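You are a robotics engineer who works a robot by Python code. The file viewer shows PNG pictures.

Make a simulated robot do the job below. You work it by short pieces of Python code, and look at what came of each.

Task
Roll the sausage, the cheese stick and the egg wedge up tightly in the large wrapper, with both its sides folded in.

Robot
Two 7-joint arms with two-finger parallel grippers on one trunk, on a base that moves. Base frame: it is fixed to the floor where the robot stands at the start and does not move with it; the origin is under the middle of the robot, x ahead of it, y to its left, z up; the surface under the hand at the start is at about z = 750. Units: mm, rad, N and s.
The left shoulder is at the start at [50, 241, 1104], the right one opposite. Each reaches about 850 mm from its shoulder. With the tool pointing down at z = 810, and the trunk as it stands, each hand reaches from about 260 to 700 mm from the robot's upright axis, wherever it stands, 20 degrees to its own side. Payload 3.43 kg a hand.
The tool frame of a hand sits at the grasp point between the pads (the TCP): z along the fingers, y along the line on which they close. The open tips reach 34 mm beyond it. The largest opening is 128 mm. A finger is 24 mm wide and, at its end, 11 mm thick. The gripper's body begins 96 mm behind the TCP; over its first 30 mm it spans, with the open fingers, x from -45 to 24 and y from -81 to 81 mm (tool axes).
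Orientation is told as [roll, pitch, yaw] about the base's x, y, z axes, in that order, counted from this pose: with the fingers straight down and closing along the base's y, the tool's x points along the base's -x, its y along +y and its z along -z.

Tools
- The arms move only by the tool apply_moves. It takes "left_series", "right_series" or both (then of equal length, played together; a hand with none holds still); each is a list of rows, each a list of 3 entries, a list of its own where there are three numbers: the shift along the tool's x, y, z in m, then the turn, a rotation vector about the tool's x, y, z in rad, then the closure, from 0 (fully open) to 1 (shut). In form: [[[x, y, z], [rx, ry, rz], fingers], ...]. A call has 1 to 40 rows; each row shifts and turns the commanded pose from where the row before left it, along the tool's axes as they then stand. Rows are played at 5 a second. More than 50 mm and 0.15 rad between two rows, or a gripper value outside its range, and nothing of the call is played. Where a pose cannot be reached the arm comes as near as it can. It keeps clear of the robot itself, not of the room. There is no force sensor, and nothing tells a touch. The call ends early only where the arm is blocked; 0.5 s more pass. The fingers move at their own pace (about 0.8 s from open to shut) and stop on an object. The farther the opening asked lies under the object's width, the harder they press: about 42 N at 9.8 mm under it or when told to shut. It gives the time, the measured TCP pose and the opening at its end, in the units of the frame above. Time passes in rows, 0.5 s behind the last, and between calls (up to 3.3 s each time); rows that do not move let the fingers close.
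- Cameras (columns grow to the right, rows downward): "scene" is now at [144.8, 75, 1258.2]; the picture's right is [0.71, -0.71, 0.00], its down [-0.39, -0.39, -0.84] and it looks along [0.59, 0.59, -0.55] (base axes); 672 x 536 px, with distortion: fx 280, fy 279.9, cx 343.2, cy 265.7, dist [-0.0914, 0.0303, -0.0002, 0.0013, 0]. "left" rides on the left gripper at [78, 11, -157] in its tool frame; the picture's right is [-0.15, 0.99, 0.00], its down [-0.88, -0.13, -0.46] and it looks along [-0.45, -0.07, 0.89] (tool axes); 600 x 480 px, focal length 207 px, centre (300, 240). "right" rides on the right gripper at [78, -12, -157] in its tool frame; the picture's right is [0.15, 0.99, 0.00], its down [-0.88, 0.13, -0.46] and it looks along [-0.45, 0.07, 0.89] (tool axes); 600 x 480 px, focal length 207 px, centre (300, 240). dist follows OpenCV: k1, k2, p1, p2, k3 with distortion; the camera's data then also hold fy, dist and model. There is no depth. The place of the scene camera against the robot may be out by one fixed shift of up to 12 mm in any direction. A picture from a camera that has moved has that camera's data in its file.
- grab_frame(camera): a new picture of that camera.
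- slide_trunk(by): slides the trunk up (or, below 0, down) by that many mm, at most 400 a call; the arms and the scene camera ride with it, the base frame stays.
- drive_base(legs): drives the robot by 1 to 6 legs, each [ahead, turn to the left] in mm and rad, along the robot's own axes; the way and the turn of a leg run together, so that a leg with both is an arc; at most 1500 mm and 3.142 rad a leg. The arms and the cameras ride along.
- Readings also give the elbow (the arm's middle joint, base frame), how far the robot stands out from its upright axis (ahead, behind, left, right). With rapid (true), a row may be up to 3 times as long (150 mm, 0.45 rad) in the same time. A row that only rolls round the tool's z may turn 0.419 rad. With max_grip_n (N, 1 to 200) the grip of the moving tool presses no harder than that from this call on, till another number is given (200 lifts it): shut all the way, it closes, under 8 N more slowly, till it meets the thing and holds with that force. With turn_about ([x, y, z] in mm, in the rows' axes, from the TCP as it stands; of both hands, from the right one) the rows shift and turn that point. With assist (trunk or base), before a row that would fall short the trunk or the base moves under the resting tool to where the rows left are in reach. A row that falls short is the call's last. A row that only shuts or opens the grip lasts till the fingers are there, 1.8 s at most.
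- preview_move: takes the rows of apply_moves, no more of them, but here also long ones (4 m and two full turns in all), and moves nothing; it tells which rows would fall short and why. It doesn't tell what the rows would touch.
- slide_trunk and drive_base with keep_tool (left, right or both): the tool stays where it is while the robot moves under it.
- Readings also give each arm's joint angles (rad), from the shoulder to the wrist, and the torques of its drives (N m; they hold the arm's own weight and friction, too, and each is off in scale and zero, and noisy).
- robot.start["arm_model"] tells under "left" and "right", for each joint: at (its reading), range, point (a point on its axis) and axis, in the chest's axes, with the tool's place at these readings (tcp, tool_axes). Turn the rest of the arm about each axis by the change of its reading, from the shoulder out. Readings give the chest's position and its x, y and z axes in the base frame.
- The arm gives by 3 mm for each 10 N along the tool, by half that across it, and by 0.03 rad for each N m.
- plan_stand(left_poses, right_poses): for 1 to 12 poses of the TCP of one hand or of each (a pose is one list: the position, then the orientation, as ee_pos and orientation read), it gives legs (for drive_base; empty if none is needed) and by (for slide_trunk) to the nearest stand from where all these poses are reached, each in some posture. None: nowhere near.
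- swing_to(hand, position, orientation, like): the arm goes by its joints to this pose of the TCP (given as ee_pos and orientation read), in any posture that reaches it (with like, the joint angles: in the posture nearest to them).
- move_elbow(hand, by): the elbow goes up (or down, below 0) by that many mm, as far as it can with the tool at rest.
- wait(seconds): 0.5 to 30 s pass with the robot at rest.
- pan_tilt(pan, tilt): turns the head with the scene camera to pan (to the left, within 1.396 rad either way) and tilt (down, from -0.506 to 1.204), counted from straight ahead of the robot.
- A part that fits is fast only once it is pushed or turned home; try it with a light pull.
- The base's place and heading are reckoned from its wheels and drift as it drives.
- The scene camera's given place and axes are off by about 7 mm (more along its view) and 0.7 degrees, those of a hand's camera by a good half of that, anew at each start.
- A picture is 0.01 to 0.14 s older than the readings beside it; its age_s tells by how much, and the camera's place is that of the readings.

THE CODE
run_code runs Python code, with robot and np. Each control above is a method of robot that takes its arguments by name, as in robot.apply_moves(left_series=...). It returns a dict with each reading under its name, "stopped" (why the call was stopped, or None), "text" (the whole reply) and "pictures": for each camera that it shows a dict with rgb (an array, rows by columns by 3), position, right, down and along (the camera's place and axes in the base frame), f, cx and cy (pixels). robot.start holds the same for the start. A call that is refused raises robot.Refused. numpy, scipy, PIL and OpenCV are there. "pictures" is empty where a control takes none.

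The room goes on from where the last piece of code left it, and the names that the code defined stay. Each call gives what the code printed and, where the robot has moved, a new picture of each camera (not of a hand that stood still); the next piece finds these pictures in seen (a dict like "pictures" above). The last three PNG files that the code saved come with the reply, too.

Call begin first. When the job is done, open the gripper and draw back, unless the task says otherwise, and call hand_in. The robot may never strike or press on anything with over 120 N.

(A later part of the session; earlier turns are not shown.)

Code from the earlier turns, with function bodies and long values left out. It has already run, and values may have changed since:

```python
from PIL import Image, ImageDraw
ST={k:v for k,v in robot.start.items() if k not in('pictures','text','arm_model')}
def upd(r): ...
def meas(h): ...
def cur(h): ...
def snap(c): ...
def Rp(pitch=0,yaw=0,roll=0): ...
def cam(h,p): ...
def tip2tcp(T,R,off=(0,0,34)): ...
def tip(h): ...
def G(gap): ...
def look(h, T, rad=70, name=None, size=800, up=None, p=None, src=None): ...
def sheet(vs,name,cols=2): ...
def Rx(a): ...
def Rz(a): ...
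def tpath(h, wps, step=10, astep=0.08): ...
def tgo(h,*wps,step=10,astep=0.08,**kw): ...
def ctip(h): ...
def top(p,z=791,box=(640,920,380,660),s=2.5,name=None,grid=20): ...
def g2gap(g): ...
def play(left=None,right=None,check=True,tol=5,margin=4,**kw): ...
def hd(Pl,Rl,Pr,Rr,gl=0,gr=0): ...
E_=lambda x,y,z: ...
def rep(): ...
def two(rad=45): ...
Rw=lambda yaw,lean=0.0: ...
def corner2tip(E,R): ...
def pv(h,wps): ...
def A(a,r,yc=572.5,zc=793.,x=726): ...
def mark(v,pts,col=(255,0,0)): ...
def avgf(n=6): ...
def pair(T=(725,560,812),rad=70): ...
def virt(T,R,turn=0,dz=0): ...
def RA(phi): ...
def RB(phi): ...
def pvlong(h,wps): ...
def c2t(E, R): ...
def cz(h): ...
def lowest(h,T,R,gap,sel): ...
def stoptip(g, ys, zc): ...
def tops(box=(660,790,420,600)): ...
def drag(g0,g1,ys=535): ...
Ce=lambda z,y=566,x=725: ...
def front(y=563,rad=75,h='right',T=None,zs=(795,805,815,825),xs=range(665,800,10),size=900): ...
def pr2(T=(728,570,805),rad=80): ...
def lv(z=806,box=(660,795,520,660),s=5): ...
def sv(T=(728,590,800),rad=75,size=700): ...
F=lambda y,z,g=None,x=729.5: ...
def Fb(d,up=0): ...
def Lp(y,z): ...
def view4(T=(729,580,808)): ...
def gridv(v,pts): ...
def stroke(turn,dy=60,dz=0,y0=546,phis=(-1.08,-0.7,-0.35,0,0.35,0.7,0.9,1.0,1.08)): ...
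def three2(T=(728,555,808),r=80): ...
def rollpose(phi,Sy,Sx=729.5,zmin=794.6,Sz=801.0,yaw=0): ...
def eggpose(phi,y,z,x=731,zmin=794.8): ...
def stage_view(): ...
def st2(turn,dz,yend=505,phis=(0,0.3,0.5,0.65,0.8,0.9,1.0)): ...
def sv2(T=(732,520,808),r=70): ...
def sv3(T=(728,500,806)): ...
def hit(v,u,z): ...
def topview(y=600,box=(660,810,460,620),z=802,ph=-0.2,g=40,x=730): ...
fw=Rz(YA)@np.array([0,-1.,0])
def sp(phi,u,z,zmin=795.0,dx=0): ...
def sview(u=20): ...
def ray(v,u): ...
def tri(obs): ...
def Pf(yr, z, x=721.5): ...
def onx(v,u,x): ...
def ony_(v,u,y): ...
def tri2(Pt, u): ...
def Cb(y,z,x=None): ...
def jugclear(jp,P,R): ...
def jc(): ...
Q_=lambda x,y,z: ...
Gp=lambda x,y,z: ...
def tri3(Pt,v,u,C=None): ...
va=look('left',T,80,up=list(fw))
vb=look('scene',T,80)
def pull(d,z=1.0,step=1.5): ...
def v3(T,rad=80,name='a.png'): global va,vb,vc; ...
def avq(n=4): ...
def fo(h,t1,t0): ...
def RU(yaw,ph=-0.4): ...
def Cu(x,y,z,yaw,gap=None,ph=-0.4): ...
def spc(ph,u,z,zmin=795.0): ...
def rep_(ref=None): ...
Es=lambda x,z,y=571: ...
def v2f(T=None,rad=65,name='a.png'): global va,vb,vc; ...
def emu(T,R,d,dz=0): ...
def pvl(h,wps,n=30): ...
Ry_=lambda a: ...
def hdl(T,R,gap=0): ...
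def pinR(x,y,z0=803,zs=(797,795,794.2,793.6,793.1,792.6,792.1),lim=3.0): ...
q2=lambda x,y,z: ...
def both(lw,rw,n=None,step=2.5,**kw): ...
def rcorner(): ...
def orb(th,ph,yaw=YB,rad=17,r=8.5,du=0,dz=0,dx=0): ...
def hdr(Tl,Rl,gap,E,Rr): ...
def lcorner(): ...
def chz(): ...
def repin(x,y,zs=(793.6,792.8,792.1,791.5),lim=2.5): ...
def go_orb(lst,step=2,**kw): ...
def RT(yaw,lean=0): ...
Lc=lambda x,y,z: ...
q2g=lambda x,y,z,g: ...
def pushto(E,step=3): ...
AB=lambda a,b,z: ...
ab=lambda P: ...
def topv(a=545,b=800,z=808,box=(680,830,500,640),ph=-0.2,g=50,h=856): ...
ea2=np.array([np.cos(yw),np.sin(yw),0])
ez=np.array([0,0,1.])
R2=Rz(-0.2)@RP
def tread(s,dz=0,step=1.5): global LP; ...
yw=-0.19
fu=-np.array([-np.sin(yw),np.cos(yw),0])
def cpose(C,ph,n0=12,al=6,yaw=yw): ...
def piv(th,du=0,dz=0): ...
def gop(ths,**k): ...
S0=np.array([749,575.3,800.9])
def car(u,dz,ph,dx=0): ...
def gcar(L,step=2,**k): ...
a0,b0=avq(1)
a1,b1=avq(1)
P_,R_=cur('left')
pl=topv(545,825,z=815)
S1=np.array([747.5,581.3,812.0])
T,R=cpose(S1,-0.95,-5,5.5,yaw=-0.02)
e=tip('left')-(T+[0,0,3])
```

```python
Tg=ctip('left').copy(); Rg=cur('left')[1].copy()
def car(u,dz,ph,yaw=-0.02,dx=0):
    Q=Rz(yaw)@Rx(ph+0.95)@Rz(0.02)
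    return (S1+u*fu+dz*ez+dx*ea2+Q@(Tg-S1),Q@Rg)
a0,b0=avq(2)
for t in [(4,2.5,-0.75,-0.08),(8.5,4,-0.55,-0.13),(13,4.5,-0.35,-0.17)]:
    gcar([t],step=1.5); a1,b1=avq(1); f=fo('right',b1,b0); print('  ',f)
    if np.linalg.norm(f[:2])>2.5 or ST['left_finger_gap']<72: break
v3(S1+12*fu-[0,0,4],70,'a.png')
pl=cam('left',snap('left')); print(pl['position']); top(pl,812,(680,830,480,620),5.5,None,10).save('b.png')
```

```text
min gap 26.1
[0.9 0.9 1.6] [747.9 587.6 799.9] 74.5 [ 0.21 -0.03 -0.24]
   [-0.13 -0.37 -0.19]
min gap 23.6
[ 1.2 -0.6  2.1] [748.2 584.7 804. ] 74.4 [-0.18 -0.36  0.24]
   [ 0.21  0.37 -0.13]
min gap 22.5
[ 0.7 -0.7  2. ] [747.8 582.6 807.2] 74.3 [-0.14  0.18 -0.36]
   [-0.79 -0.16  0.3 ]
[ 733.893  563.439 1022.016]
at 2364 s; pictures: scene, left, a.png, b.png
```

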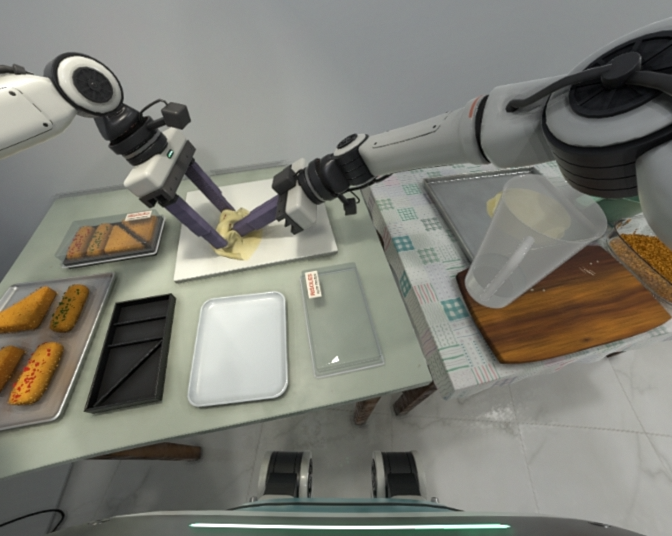

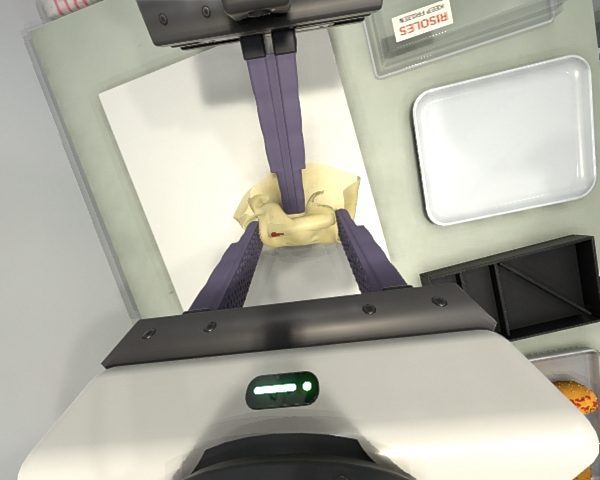

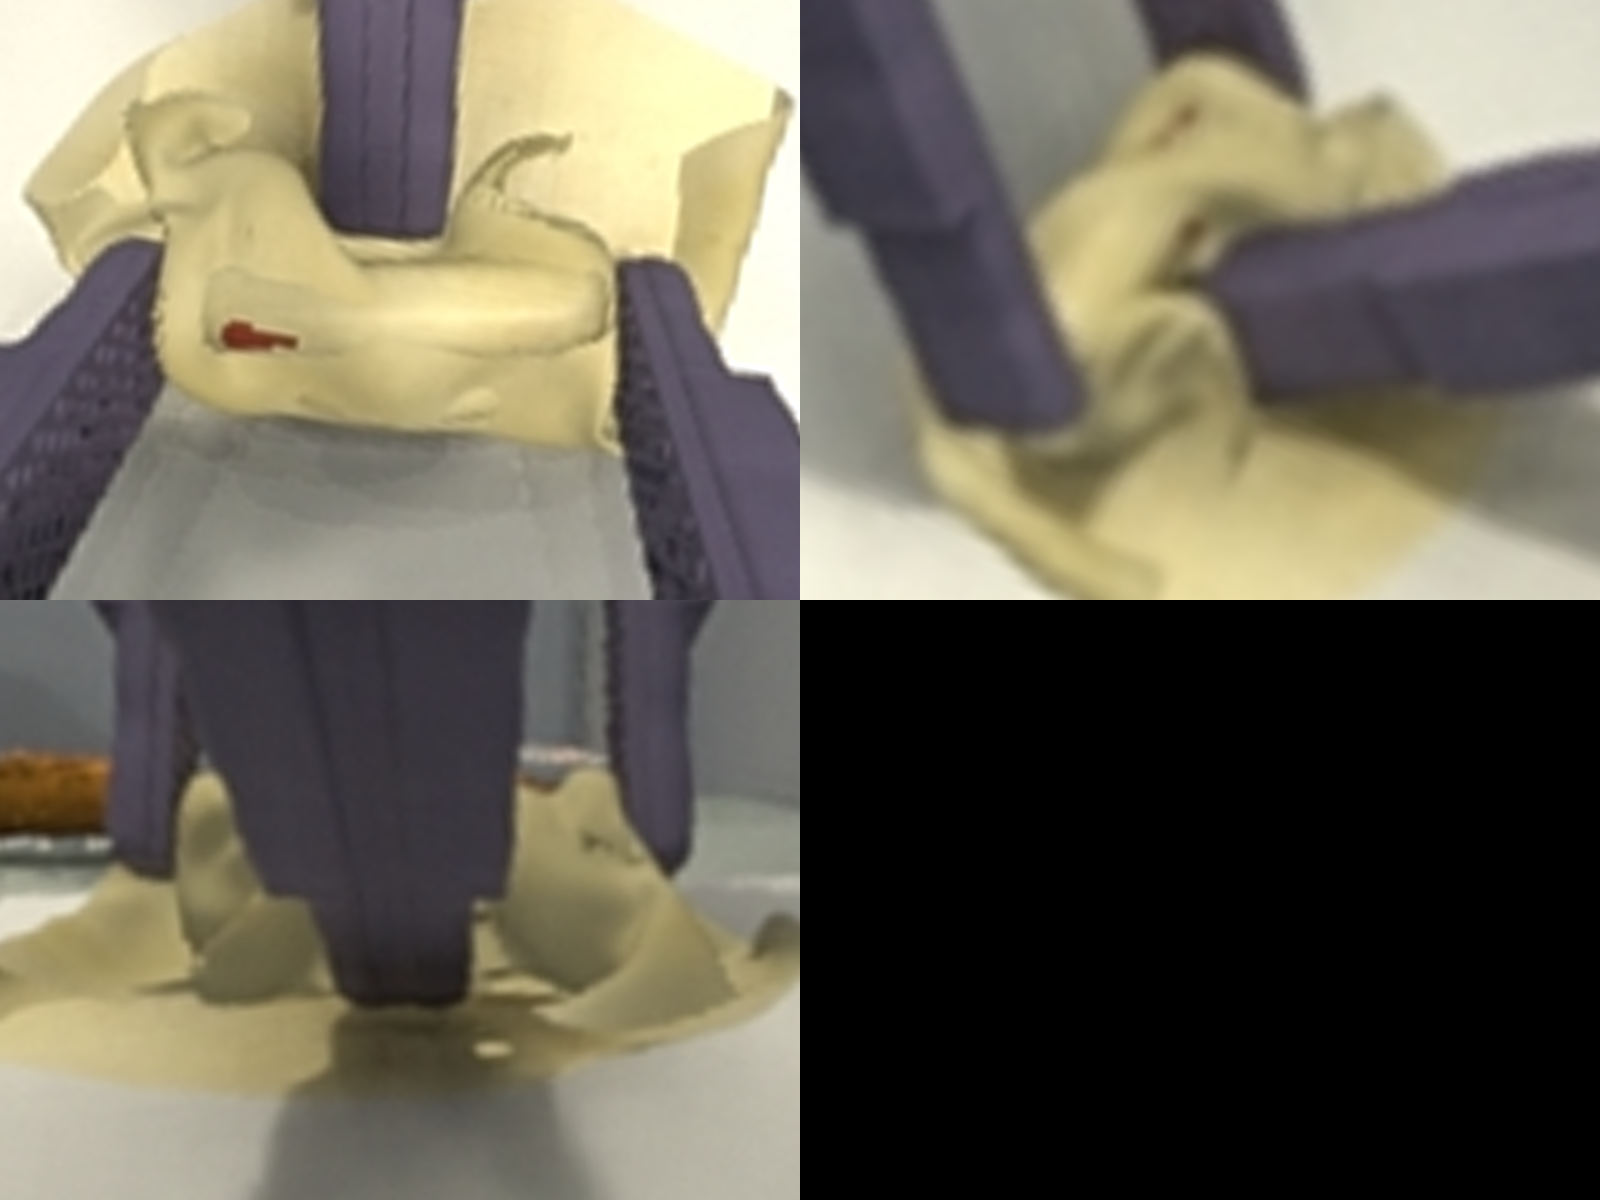

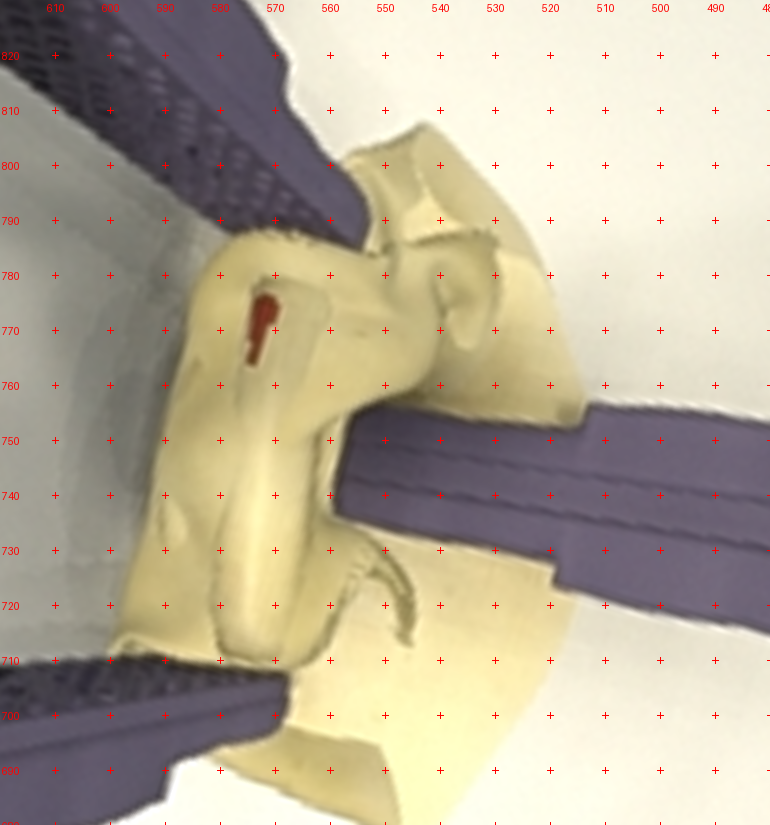

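```python
for t in [(14,4.5,-0.15,-0.19),(14.5,4.5,0.05,-0.2)]:
    gcar([t],step=1.5); a1,b1=avq(1); f=fo('right',b1,b0); print('  ',f,ab(rcorner()))
    if np.linalg.norm(f[:2])>2.5 or ST['left_finger_gap']<72: break
v3(S1+16*fu-[0,0,4],70,'a.png')
print([float(round(hd(*cur('left'),tip2tcp(q2(*AB(a_,b,z))[0],R2),R2,74,0),1)) for a_,b,z in ((548,730,800),(560,715,822),(600,715,822),(628,730,815),(628,733,799),(600,733,799),(588,733,799),(585,733,806),(572,733,806),(572,730,796))])
```

```text
min gap 22.2
[ 0.6 -0.7  2.5] [748.2 583.4 810.9] 74.3 [-0.48 -0.35  0.42]
   [-0.03 -0.2  -0.33] (547.8, 743.1, 793.6)
min gap 22.2
[-1.  -0.4  2.4] [742.1 561.  813.1] 74.3 [ 0.05  0.29 -0.47]
   [-0.21 -0.28 -0.34] (547.8, 743.1, 793.6)
[27.3, 29.2, 29.8, 22.5, 25.5, 15.0, 13.8, 13.2, 11.9, 15.4]
at 2369 s; pictures: scene, left, a.png
```

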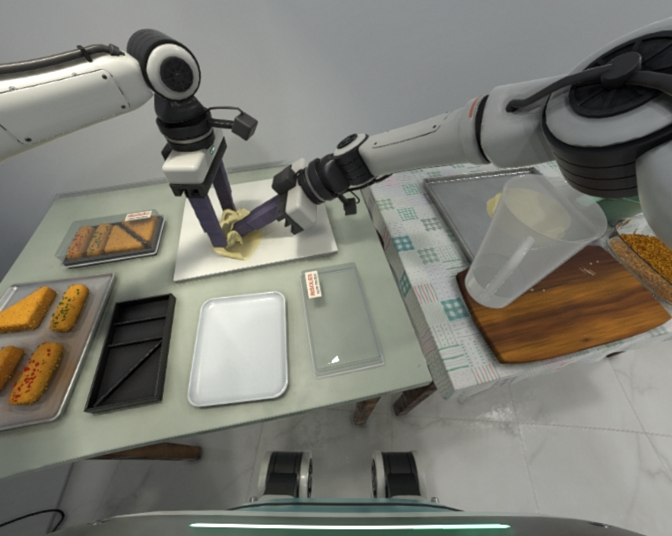

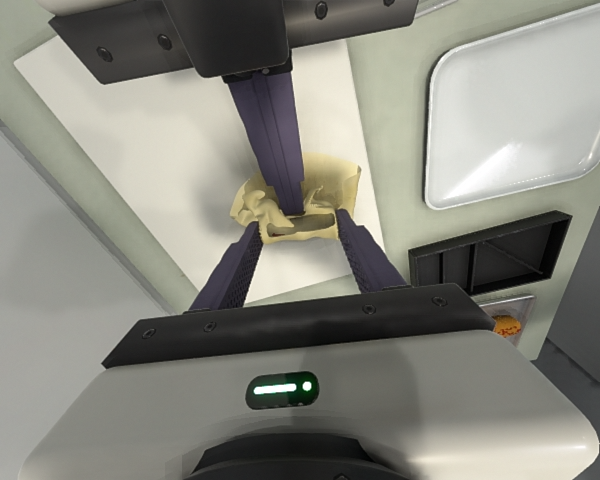

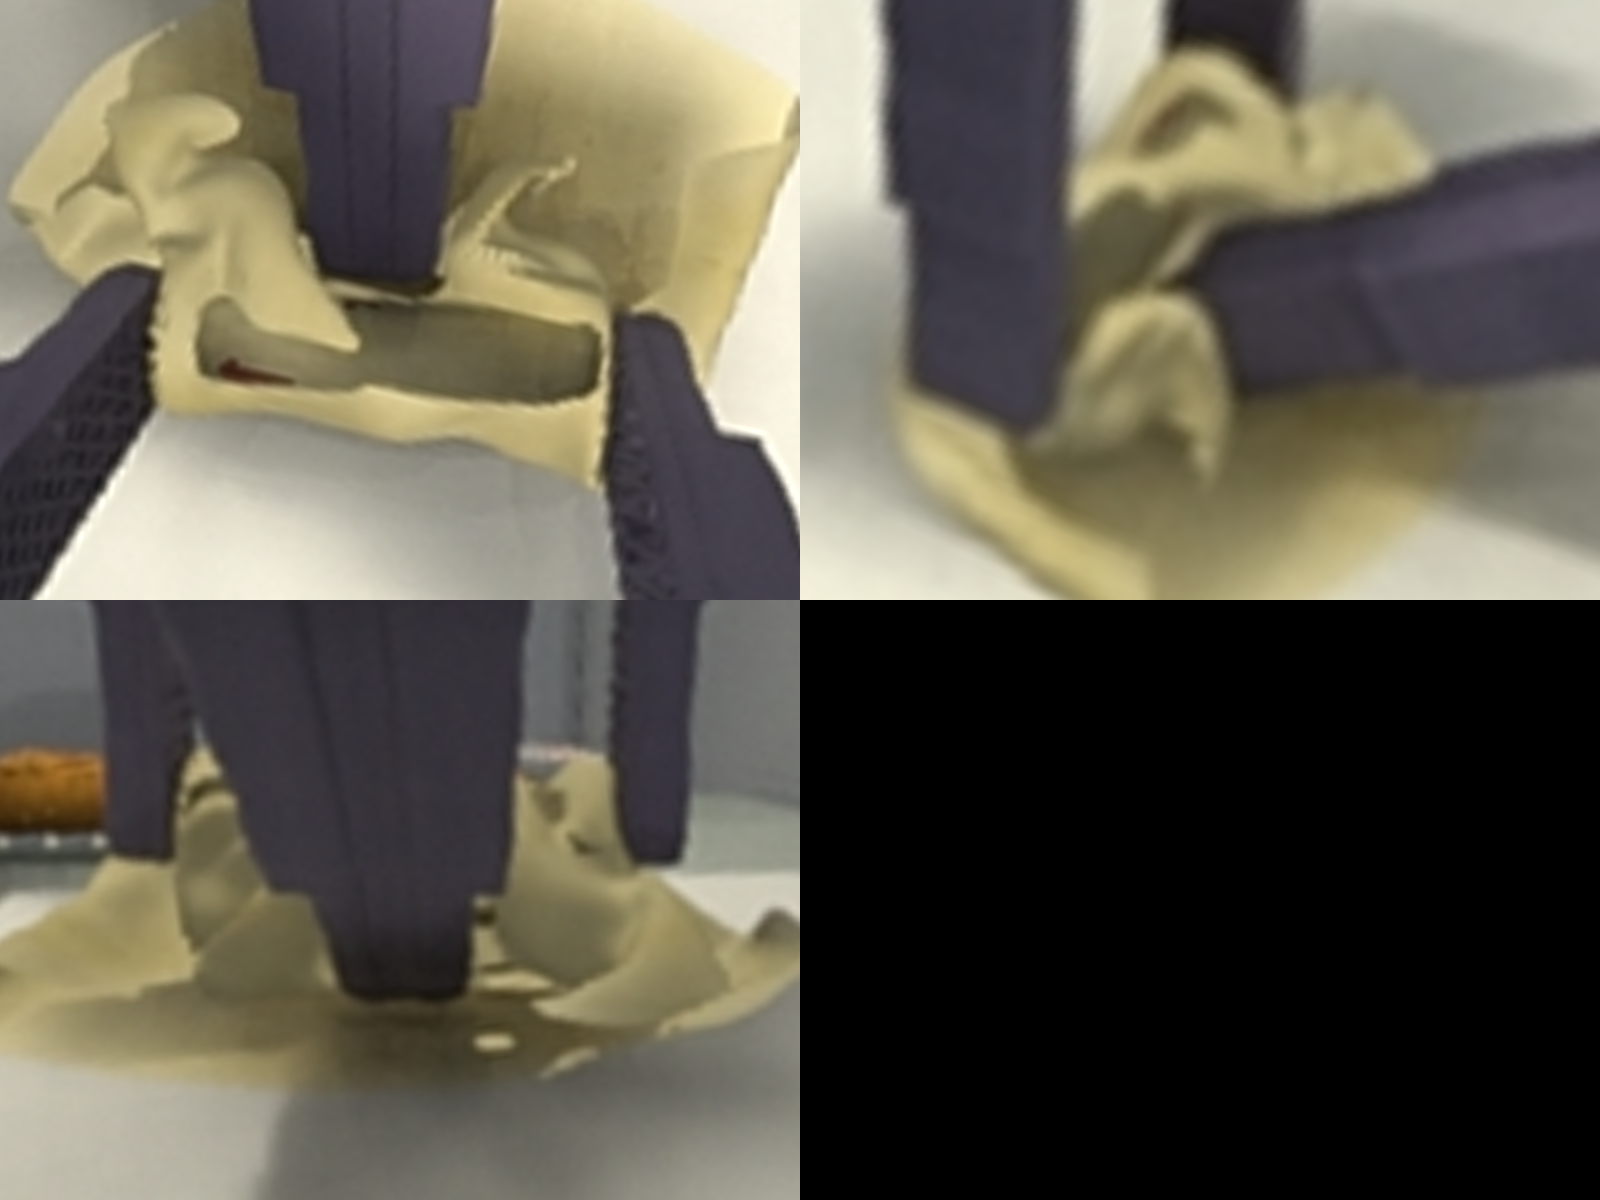

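```python
tgo('right',q2g(*AB(547,742,799),0.5),q2g(*AB(547,728,802),0.5),q2g(*AB(547,712,822),0.5),step=3,margin=-20)
tgo('right',q2g(*AB(553,706,824),110),step=4,margin=5,max_grip_n=200); upd(robot.wait(seconds=0.5))
v3(S1+22*fu-[0,0,8],80,'a.png')
pl=cam('left',snap('left')); print(pl['position']); top(pl,800,(670,820,480,620),5.5,None,10).save('b.png')
```

```text
[ 718.63   485.012 1004.754]
at 2375 s; pictures: scene, right, a.png, b.png
```

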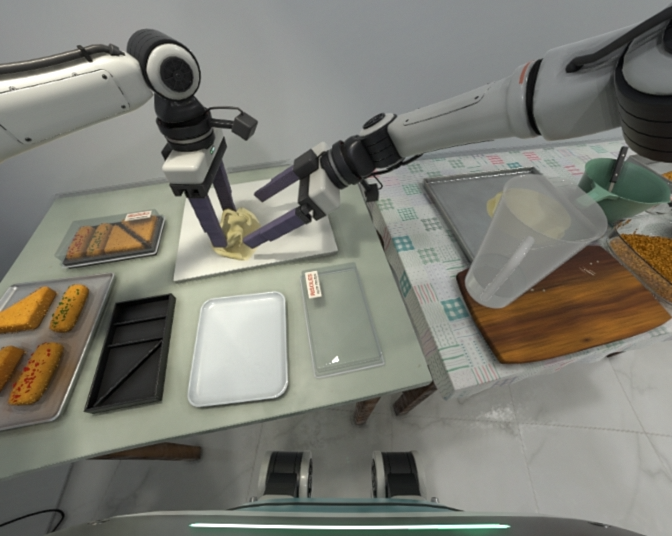

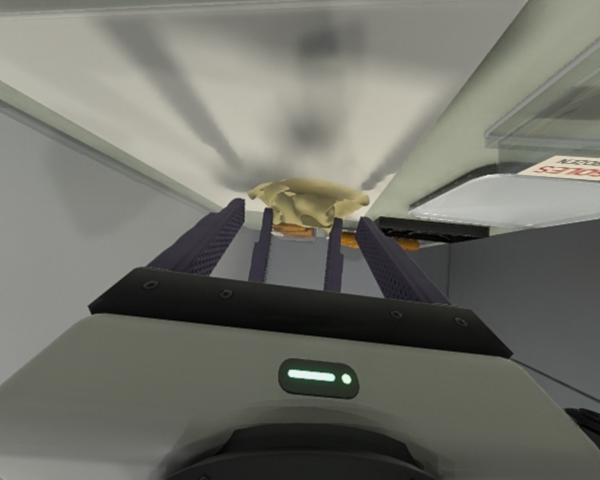

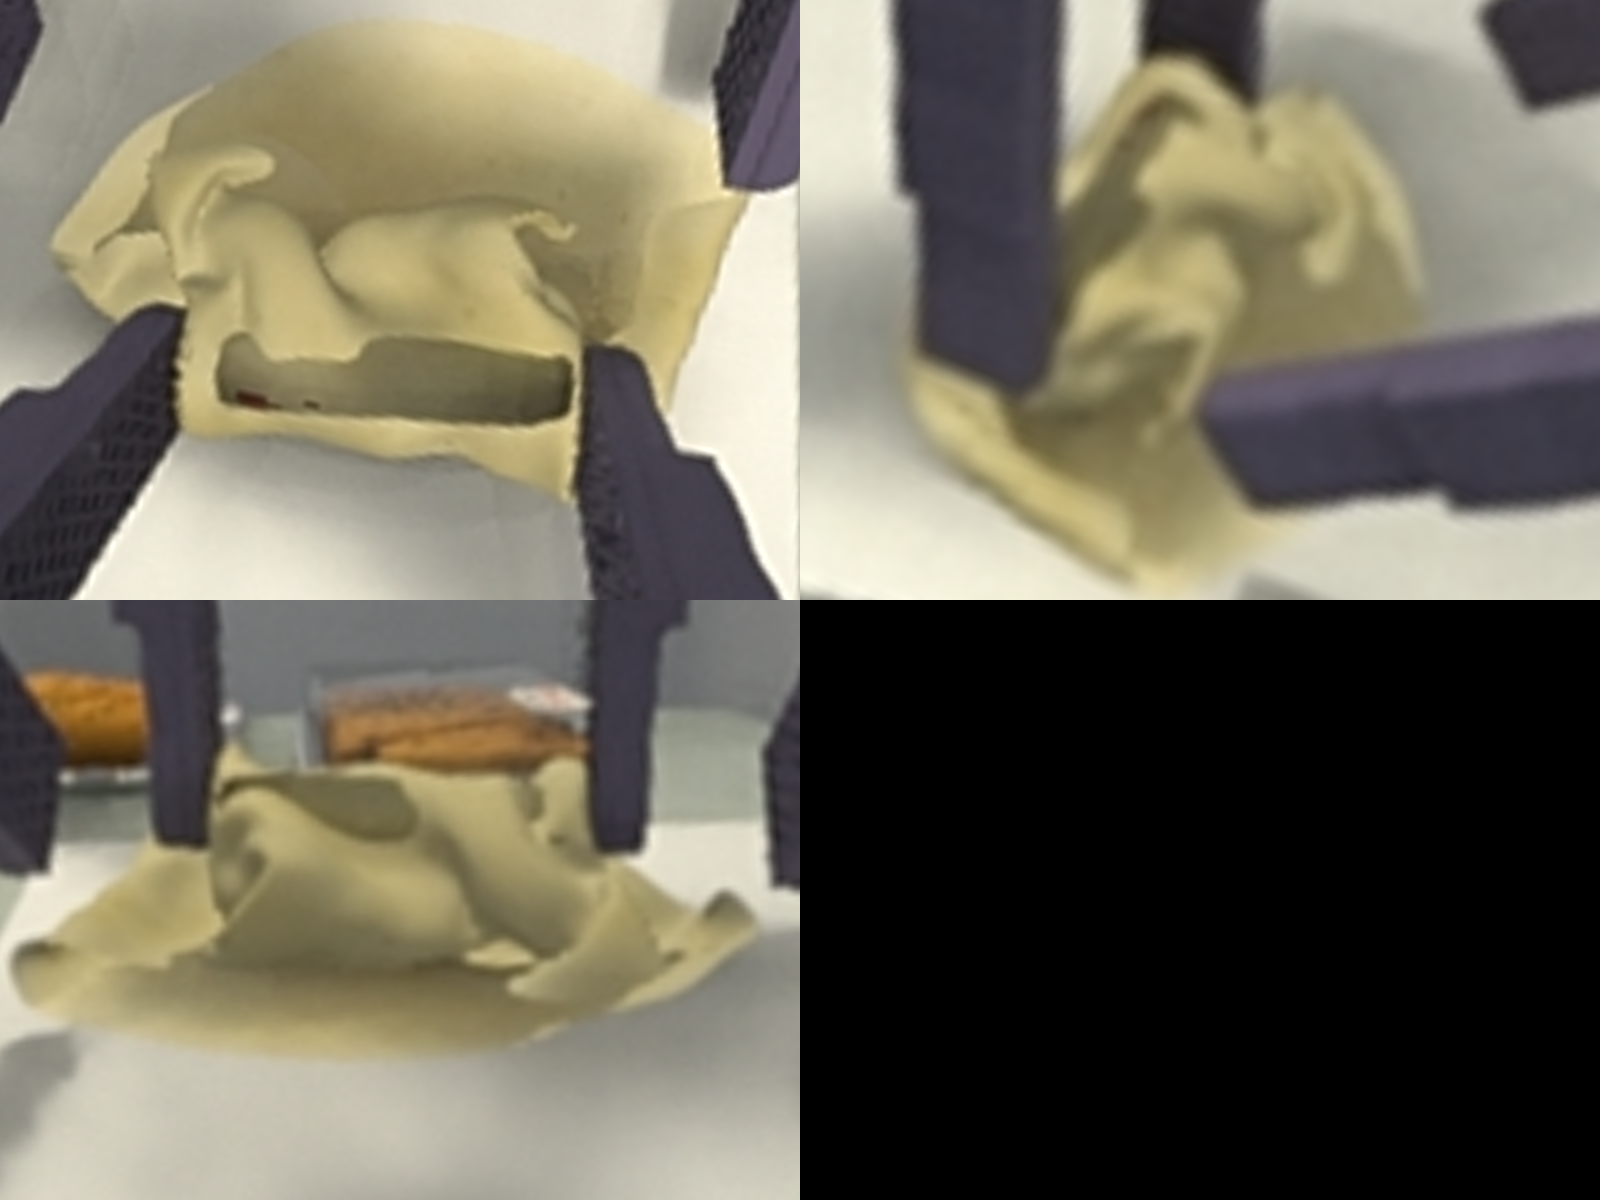

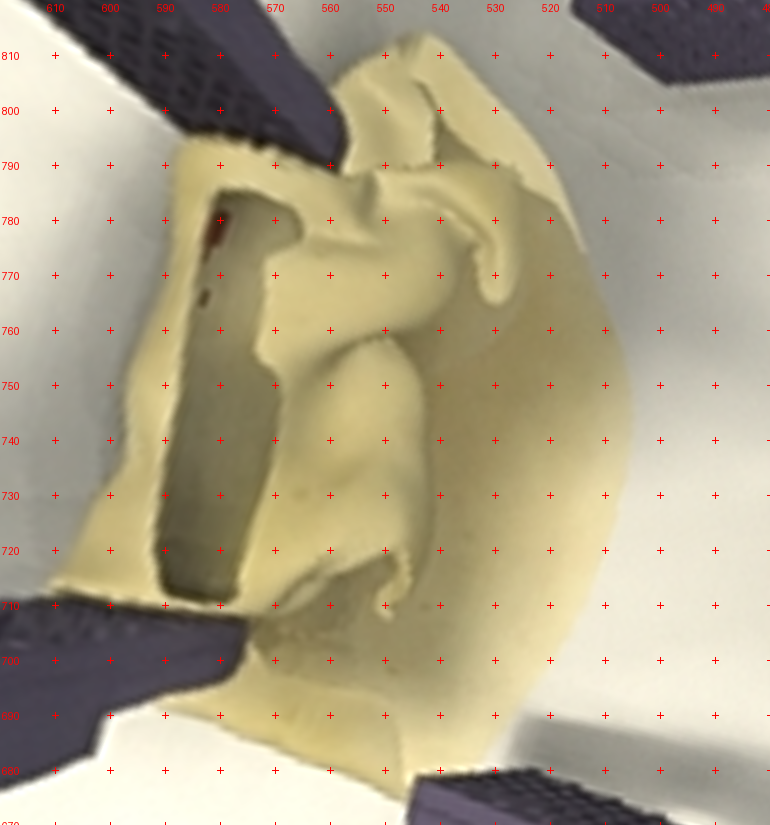

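```python
tgo('right',q2g(*AB(590,712,826),40),q2g(*AB(632,730,822),0.5),step=6,margin=5,max_grip_n=200); upd(robot.wait(seconds=0.5))
tgo('right',q2g(*AB(632,741,802),0.5),step=4,margin=5); print(ab(rcorner()),jc()[0], round(hd(*cur('left'),tip2tcp(q2(*AB(598,741,801))[0],R2),R2,74,0),1))
tgo('right',q2g(*AB(612,741,802),0.5),step=2,margin=4); upd(robot.wait(seconds=0.5)); v3(AB(590,748,803),55,'b.png')
tgo('right',q2g(*AB(599,740,803),0.5),step=2,margin=4); upd(robot.wait(seconds=0.5)); print(ab(rcorner())); v3(AB(590,748,803),55,'a.png')
```

```text
Traceback (most recent call last):
  File "code475", line 1, in <module>
    tgo('right',q2g(*AB(590,712,826),40),q2g(*AB(632,730,822),0.5),step=6,margin=5,max_grip_n=200); upd(robot.wait(seconds=0.5))
    ~~~^^^^^^^^^^^^^^^^^^^^^^^^^^^^^^^^^^^^^^^^^^^^^^^^^^^^^^^^^^^^^^^^^^^^^^^^^^^^^^^^^^^^^^^^^^^
  File "code30", line 14, in tgo
    def tgo(h,*wps,step=10,astep=0.08,**kw): return play(**{h:tpath(h,wps,step,astep)},**kw)
                                                    ~~~~^^^^^^^^^^^^^^^^^^^^^^^^^^^^^^^^^^^^
  File "code108", line 15, in play
    return _play0(left=left,right=right,check=check,tol=tol,**kw)
  File "code22", line 18, in play
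    raise RuntimeError('preview: '+pv['text'])
RuntimeError: preview: right hand would fall short: row 14, 15 (row 14: joint 3 at its end (1 is at the shoulder); short by 6.0 mm and 0.0 rad; the last pose is in reach with the trunk moved by -100.0 mm; with assist the robot looks for a place from which the rows are in reach)
at 2375 s; pictures: scene
```

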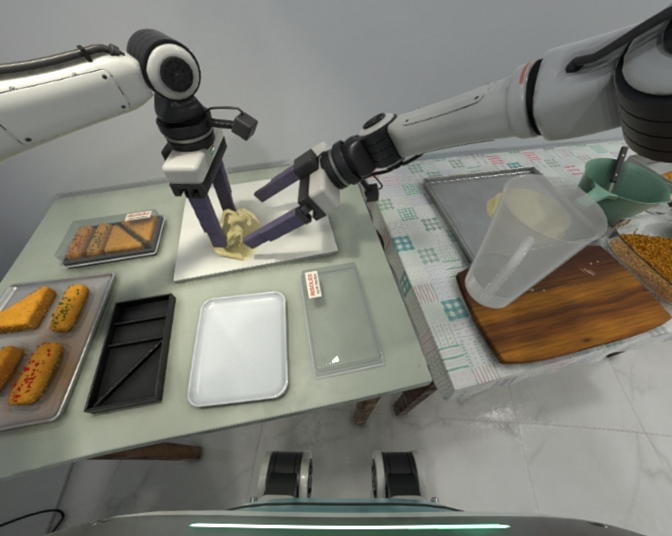

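```python
print([float(round(hd(*cur('left'),tip2tcp(q2(*AB(a_,b,z))[0],R2),R2,74,g),1)) for a_,b,z,g in ((556,734,822,127),(556,734,801,127),(548,735,801,110),(539,735,801,96),(534,735,806,84))])
tgo('right',q2g(*AB(556,712,824),127),q2g(*AB(556,733,820),127),step=5,margin=5,max_grip_n=200); upd(robot.wait(seconds=0.5))
tgo('right',q2g(*AB(556,735,802),127),step=4,margin=5); print(ab(rcorner()),jc()[0])
tgo('right',q2g(*AB(548,736,802),112),step=1.5,margin=4); upd(robot.wait(seconds=0.5)); v3(AB(585,748,803),55,'b.png')
tgo('right',q2g(*AB(540,736,803),96),step=1.5,margin=4); upd(robot.wait(seconds=0.5)); print(ab(rcorner())); v3(AB(585,748,803),55,'a.png')
```

```text
[6.5, 10.9, 9.0, 6.8, 6.1]
(557.2, 733.3, 799.7) (55, 111)
(540.3, 734.6, 801.2)
at 2383 s; pictures: scene, right, b.png, a.png
```

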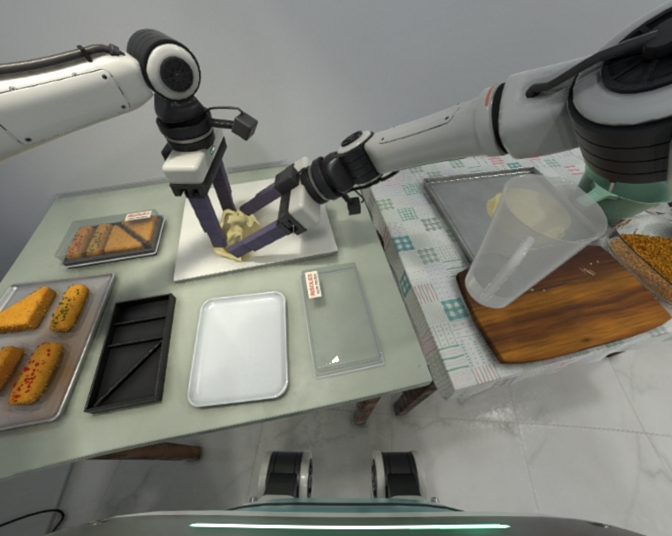

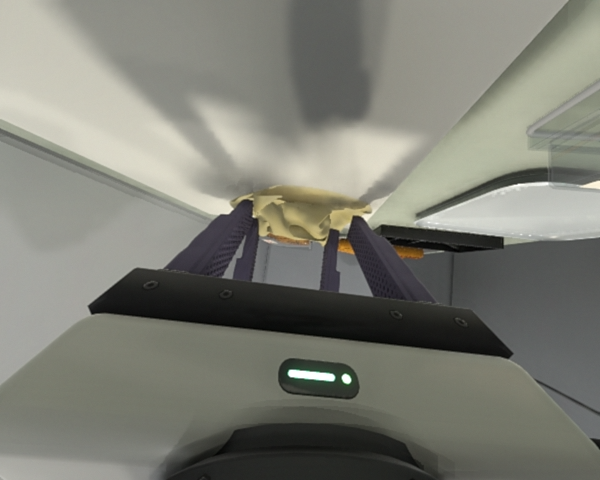

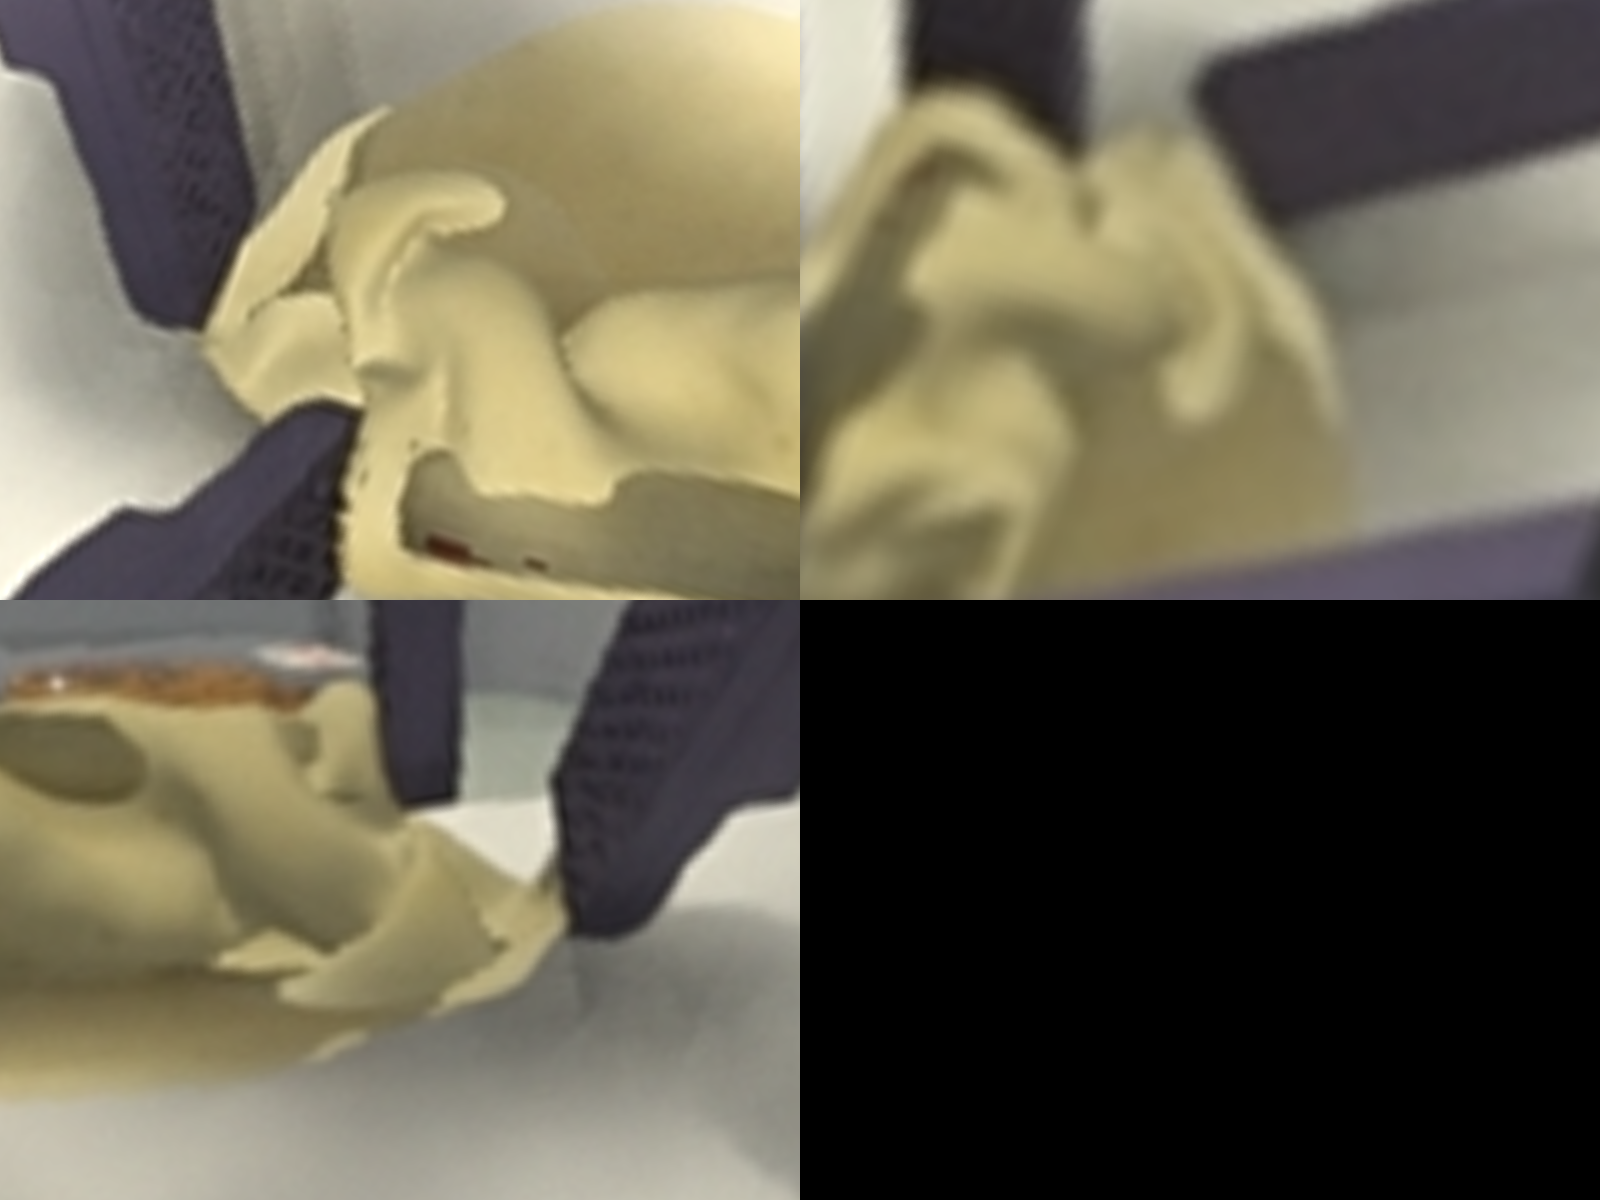

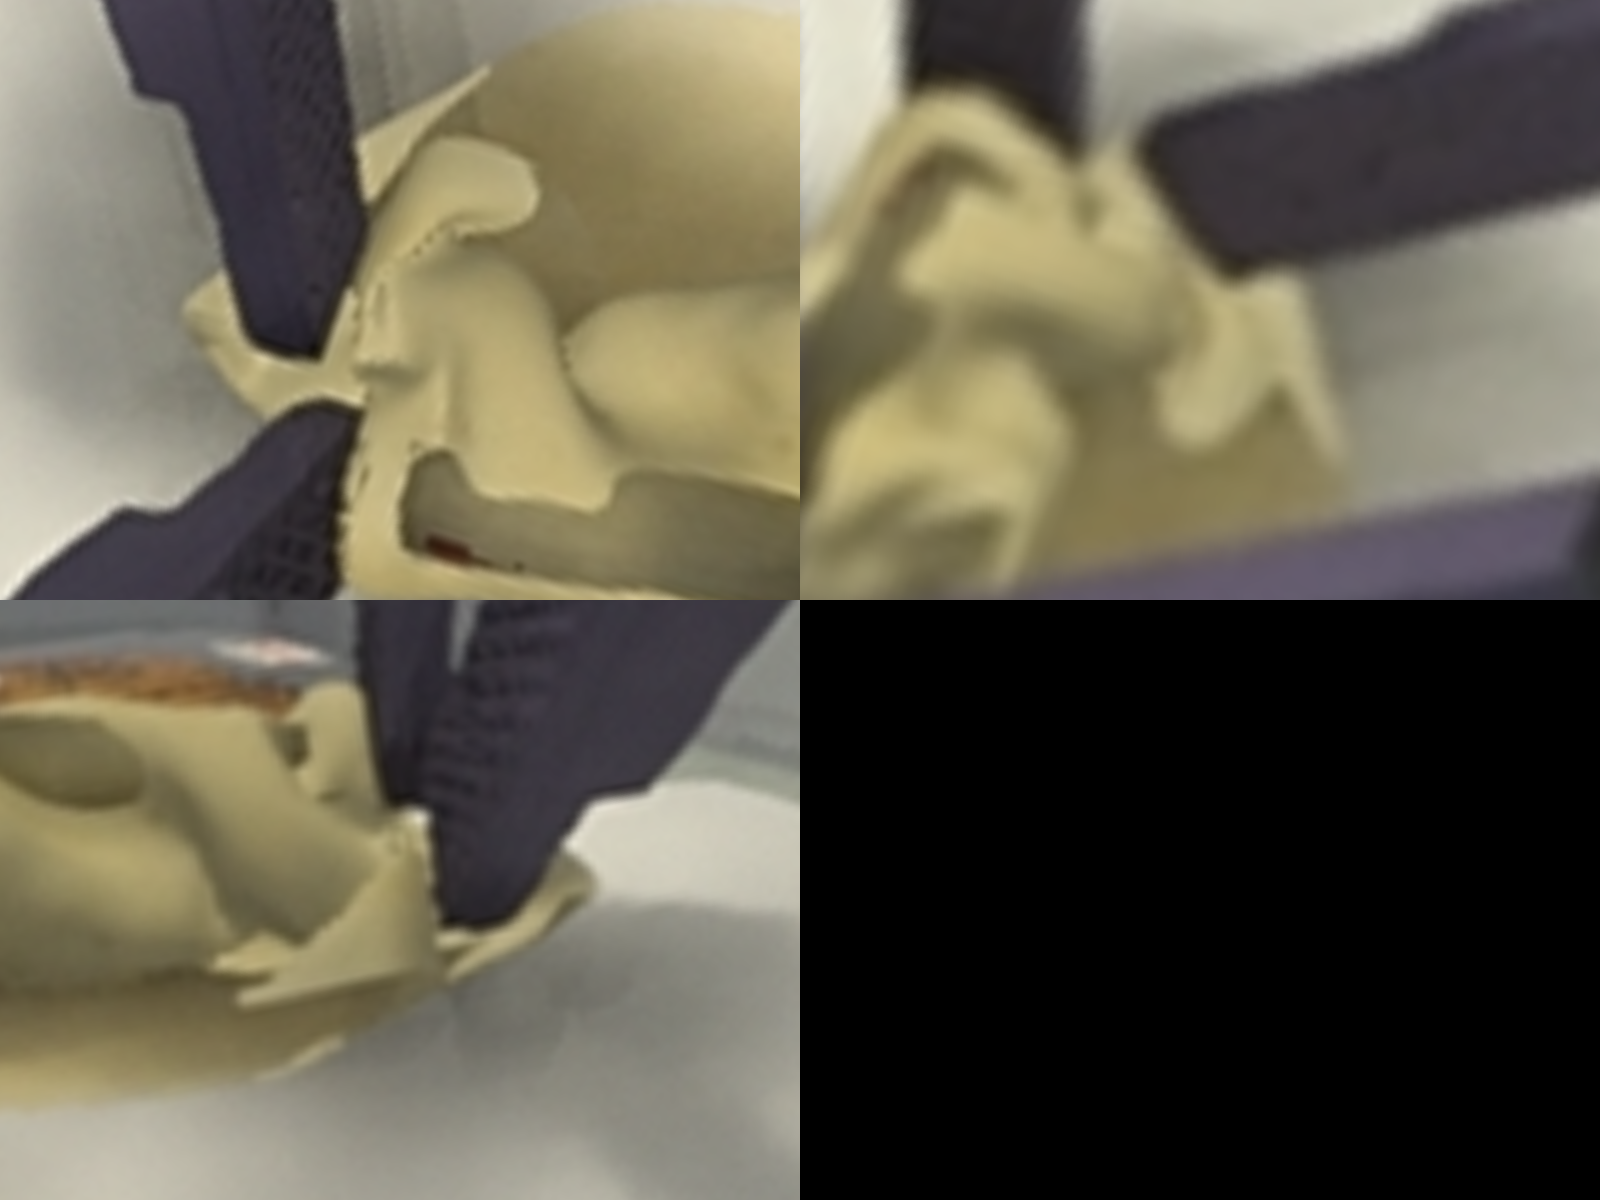

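```python
tgo('right',q2g(*AB(540,728,808),96),q2g(*AB(545,700,830),96),step=5,margin=4)
W=[([745,470,870],R2,G(20)),([770,400,950],Rp(-1.1,1.42),G(20)),([800,300,1040],Rp(-1.25,1.25),G(20)),([790,200,1100],Rp(-1.35,1.1),G(20))]
print(pvl('right',W))
pts=tpath('right',W,20,0.1); print([int(hd(*cur('left'),p[0],p[1],74,g2gap(p[2]))) for p in pts])
print(np.round(R2,2),np.round(Rp(-1.1,1.42),2))
```

```text
15 rows: every row is in reach
[48, 55, 65, 69, 64, 59, 55, 51, 52, 60, 73, 88, 102, 116, 130, 145, 162, 179, 196, 213, 231, 248]
[[-0.11 -0.98  0.17]
 [-0.53  0.2   0.82]
 [-0.84  0.   -0.54]] [[-0.07 -0.99  0.13]
 [-0.45  0.15  0.88]
 [-0.89  0.   -0.45]]
at 2385 s; pictures: scene, right
```

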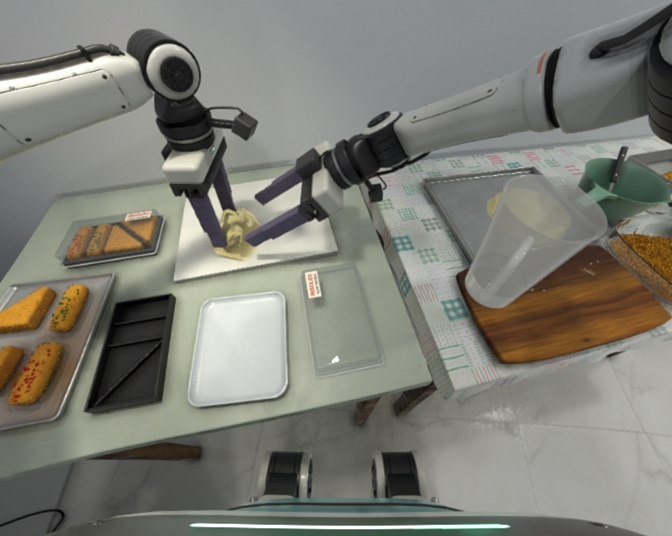

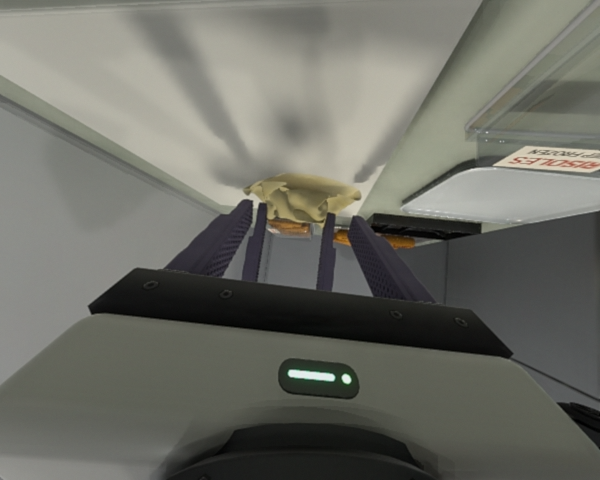

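```python
tgo('right',*W[:2],step=15); print(jc()[0])
tgo('right',*W[2:],step=20); print(jc()[0],np.round(tip('right')))
w=[car(*t) for t in [(17,4,0.3,-0.2),(21,2.5,0.55,-0.2),(26,0,0.8,-0.2),(32,-5,0.88,-0.2),(38,-9,0.88,-0.2)]]
print(pvl('left',w,10))
for T_,R_ in w:
    print(np.round(lowest('left',T_,R_,74,lambda X:X[:,1]<450)),np.round(lowest('left',T_,R_,74,lambda X:X[:,1]>480),1), round(hd(tip2tcp(T_,R_),R_,*cur('right'),74,20)))
```

```text
(86, 102)
(156, 125) [ 790.  199. 1099.]
8 rows: every row is in reach
[729. 411. 953.] [790.5 550.9 808.9] 206
[722. 378. 909.] [790.1 548.8 806.6] 140
[718. 356. 859.] [789.6 545.9 803.8] 115
[716. 347. 838.] [788.6 540.7 798.8] 115
[715. 341. 834.] [787.5 534.8 794.8] 113
at 2391 s; pictures: scene, right
```

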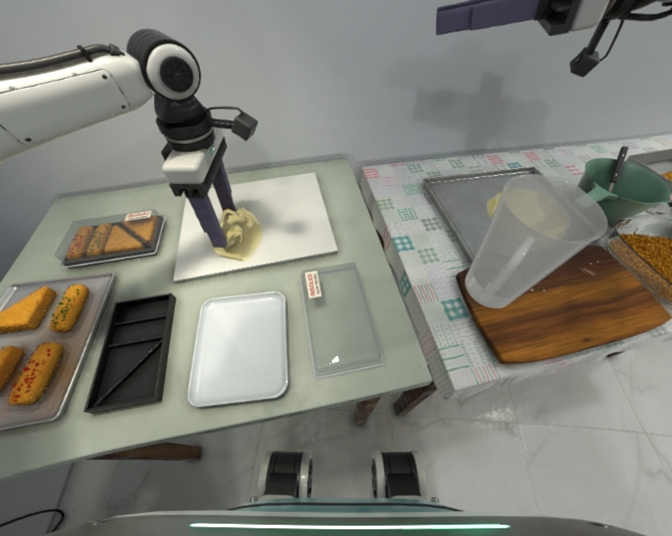

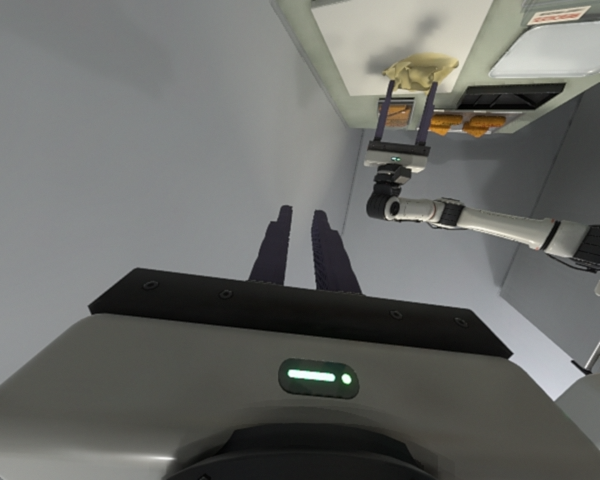

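```python
def gc2(L,step=2,**k):
    w=[car(*t) for t in L]
    tgo('left',*w,step=step,astep=0.05,tol=8,**k); upd(robot.wait(seconds=0.5))
    print(np.round(tip('left')-w[-1][0],1),lcorner(),ST['left_finger_gap'])
def v2c(T,rad=70,name='a.png'):
    global va,vb
    va=look('left',T,rad,up=[0,0,1] if abs(meas('left')[1][2,2])<0.9 else list(fw)); vb=look('scene',T,rad); sheet([va,vb],name)
gc2([(17,4,0.3,-0.2),(21,3,0.6,-0.2)])
v2c(S1+22*fu-[0,0,6],70,'a.png')
```

```text
[ 0.7 -1.7  2. ] [743.4 557.1 809. ] 74.2
at 2394 s; pictures: scene, left, a.png
```

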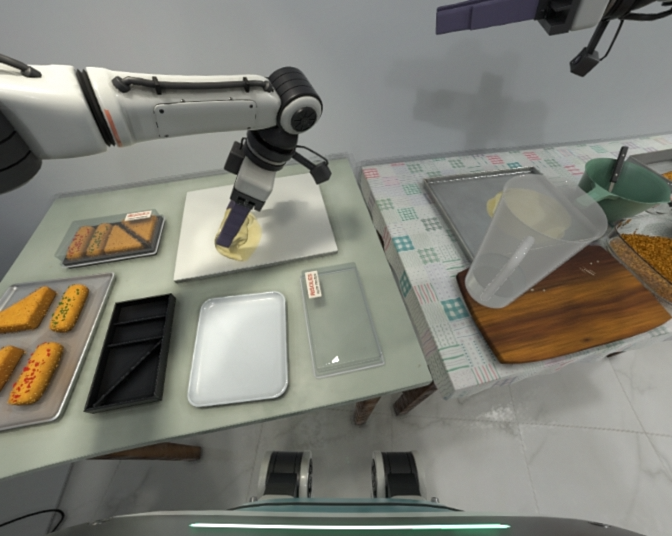

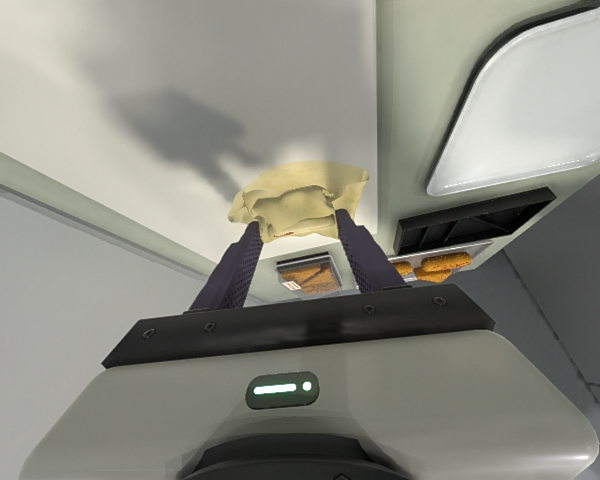

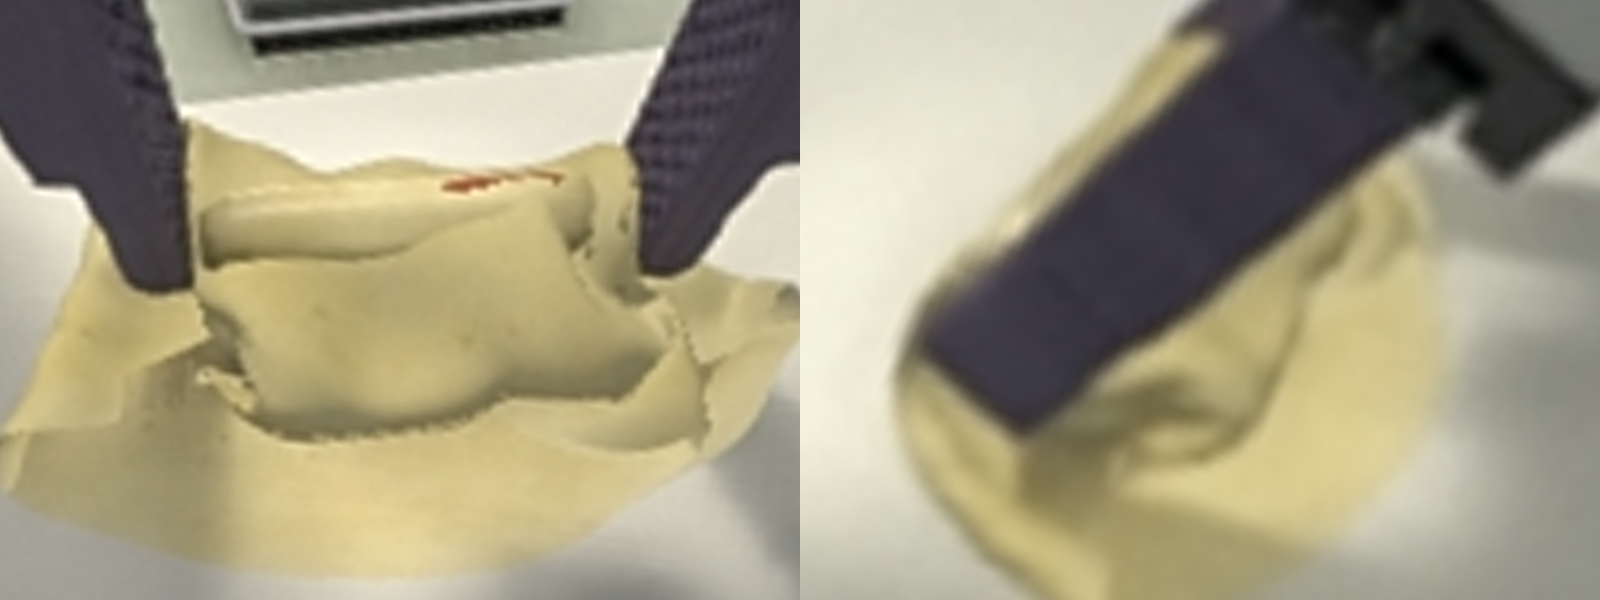

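```python
gc2([(23,2.5,0.78,-0.2),(25,2,0.92,-0.2)])
v2c(S1+26*fu-[0,0,6],70,'a.png')
Image.fromarray(look('right',S1+26*fu-[0,0,6],70)['rgb']).save('b.png')
```

```text
[ 0.  -0.2  2.3] [742.5 557.3 808.1] 74.2
at 2397 s; pictures: scene, left, a.png, b.png
```

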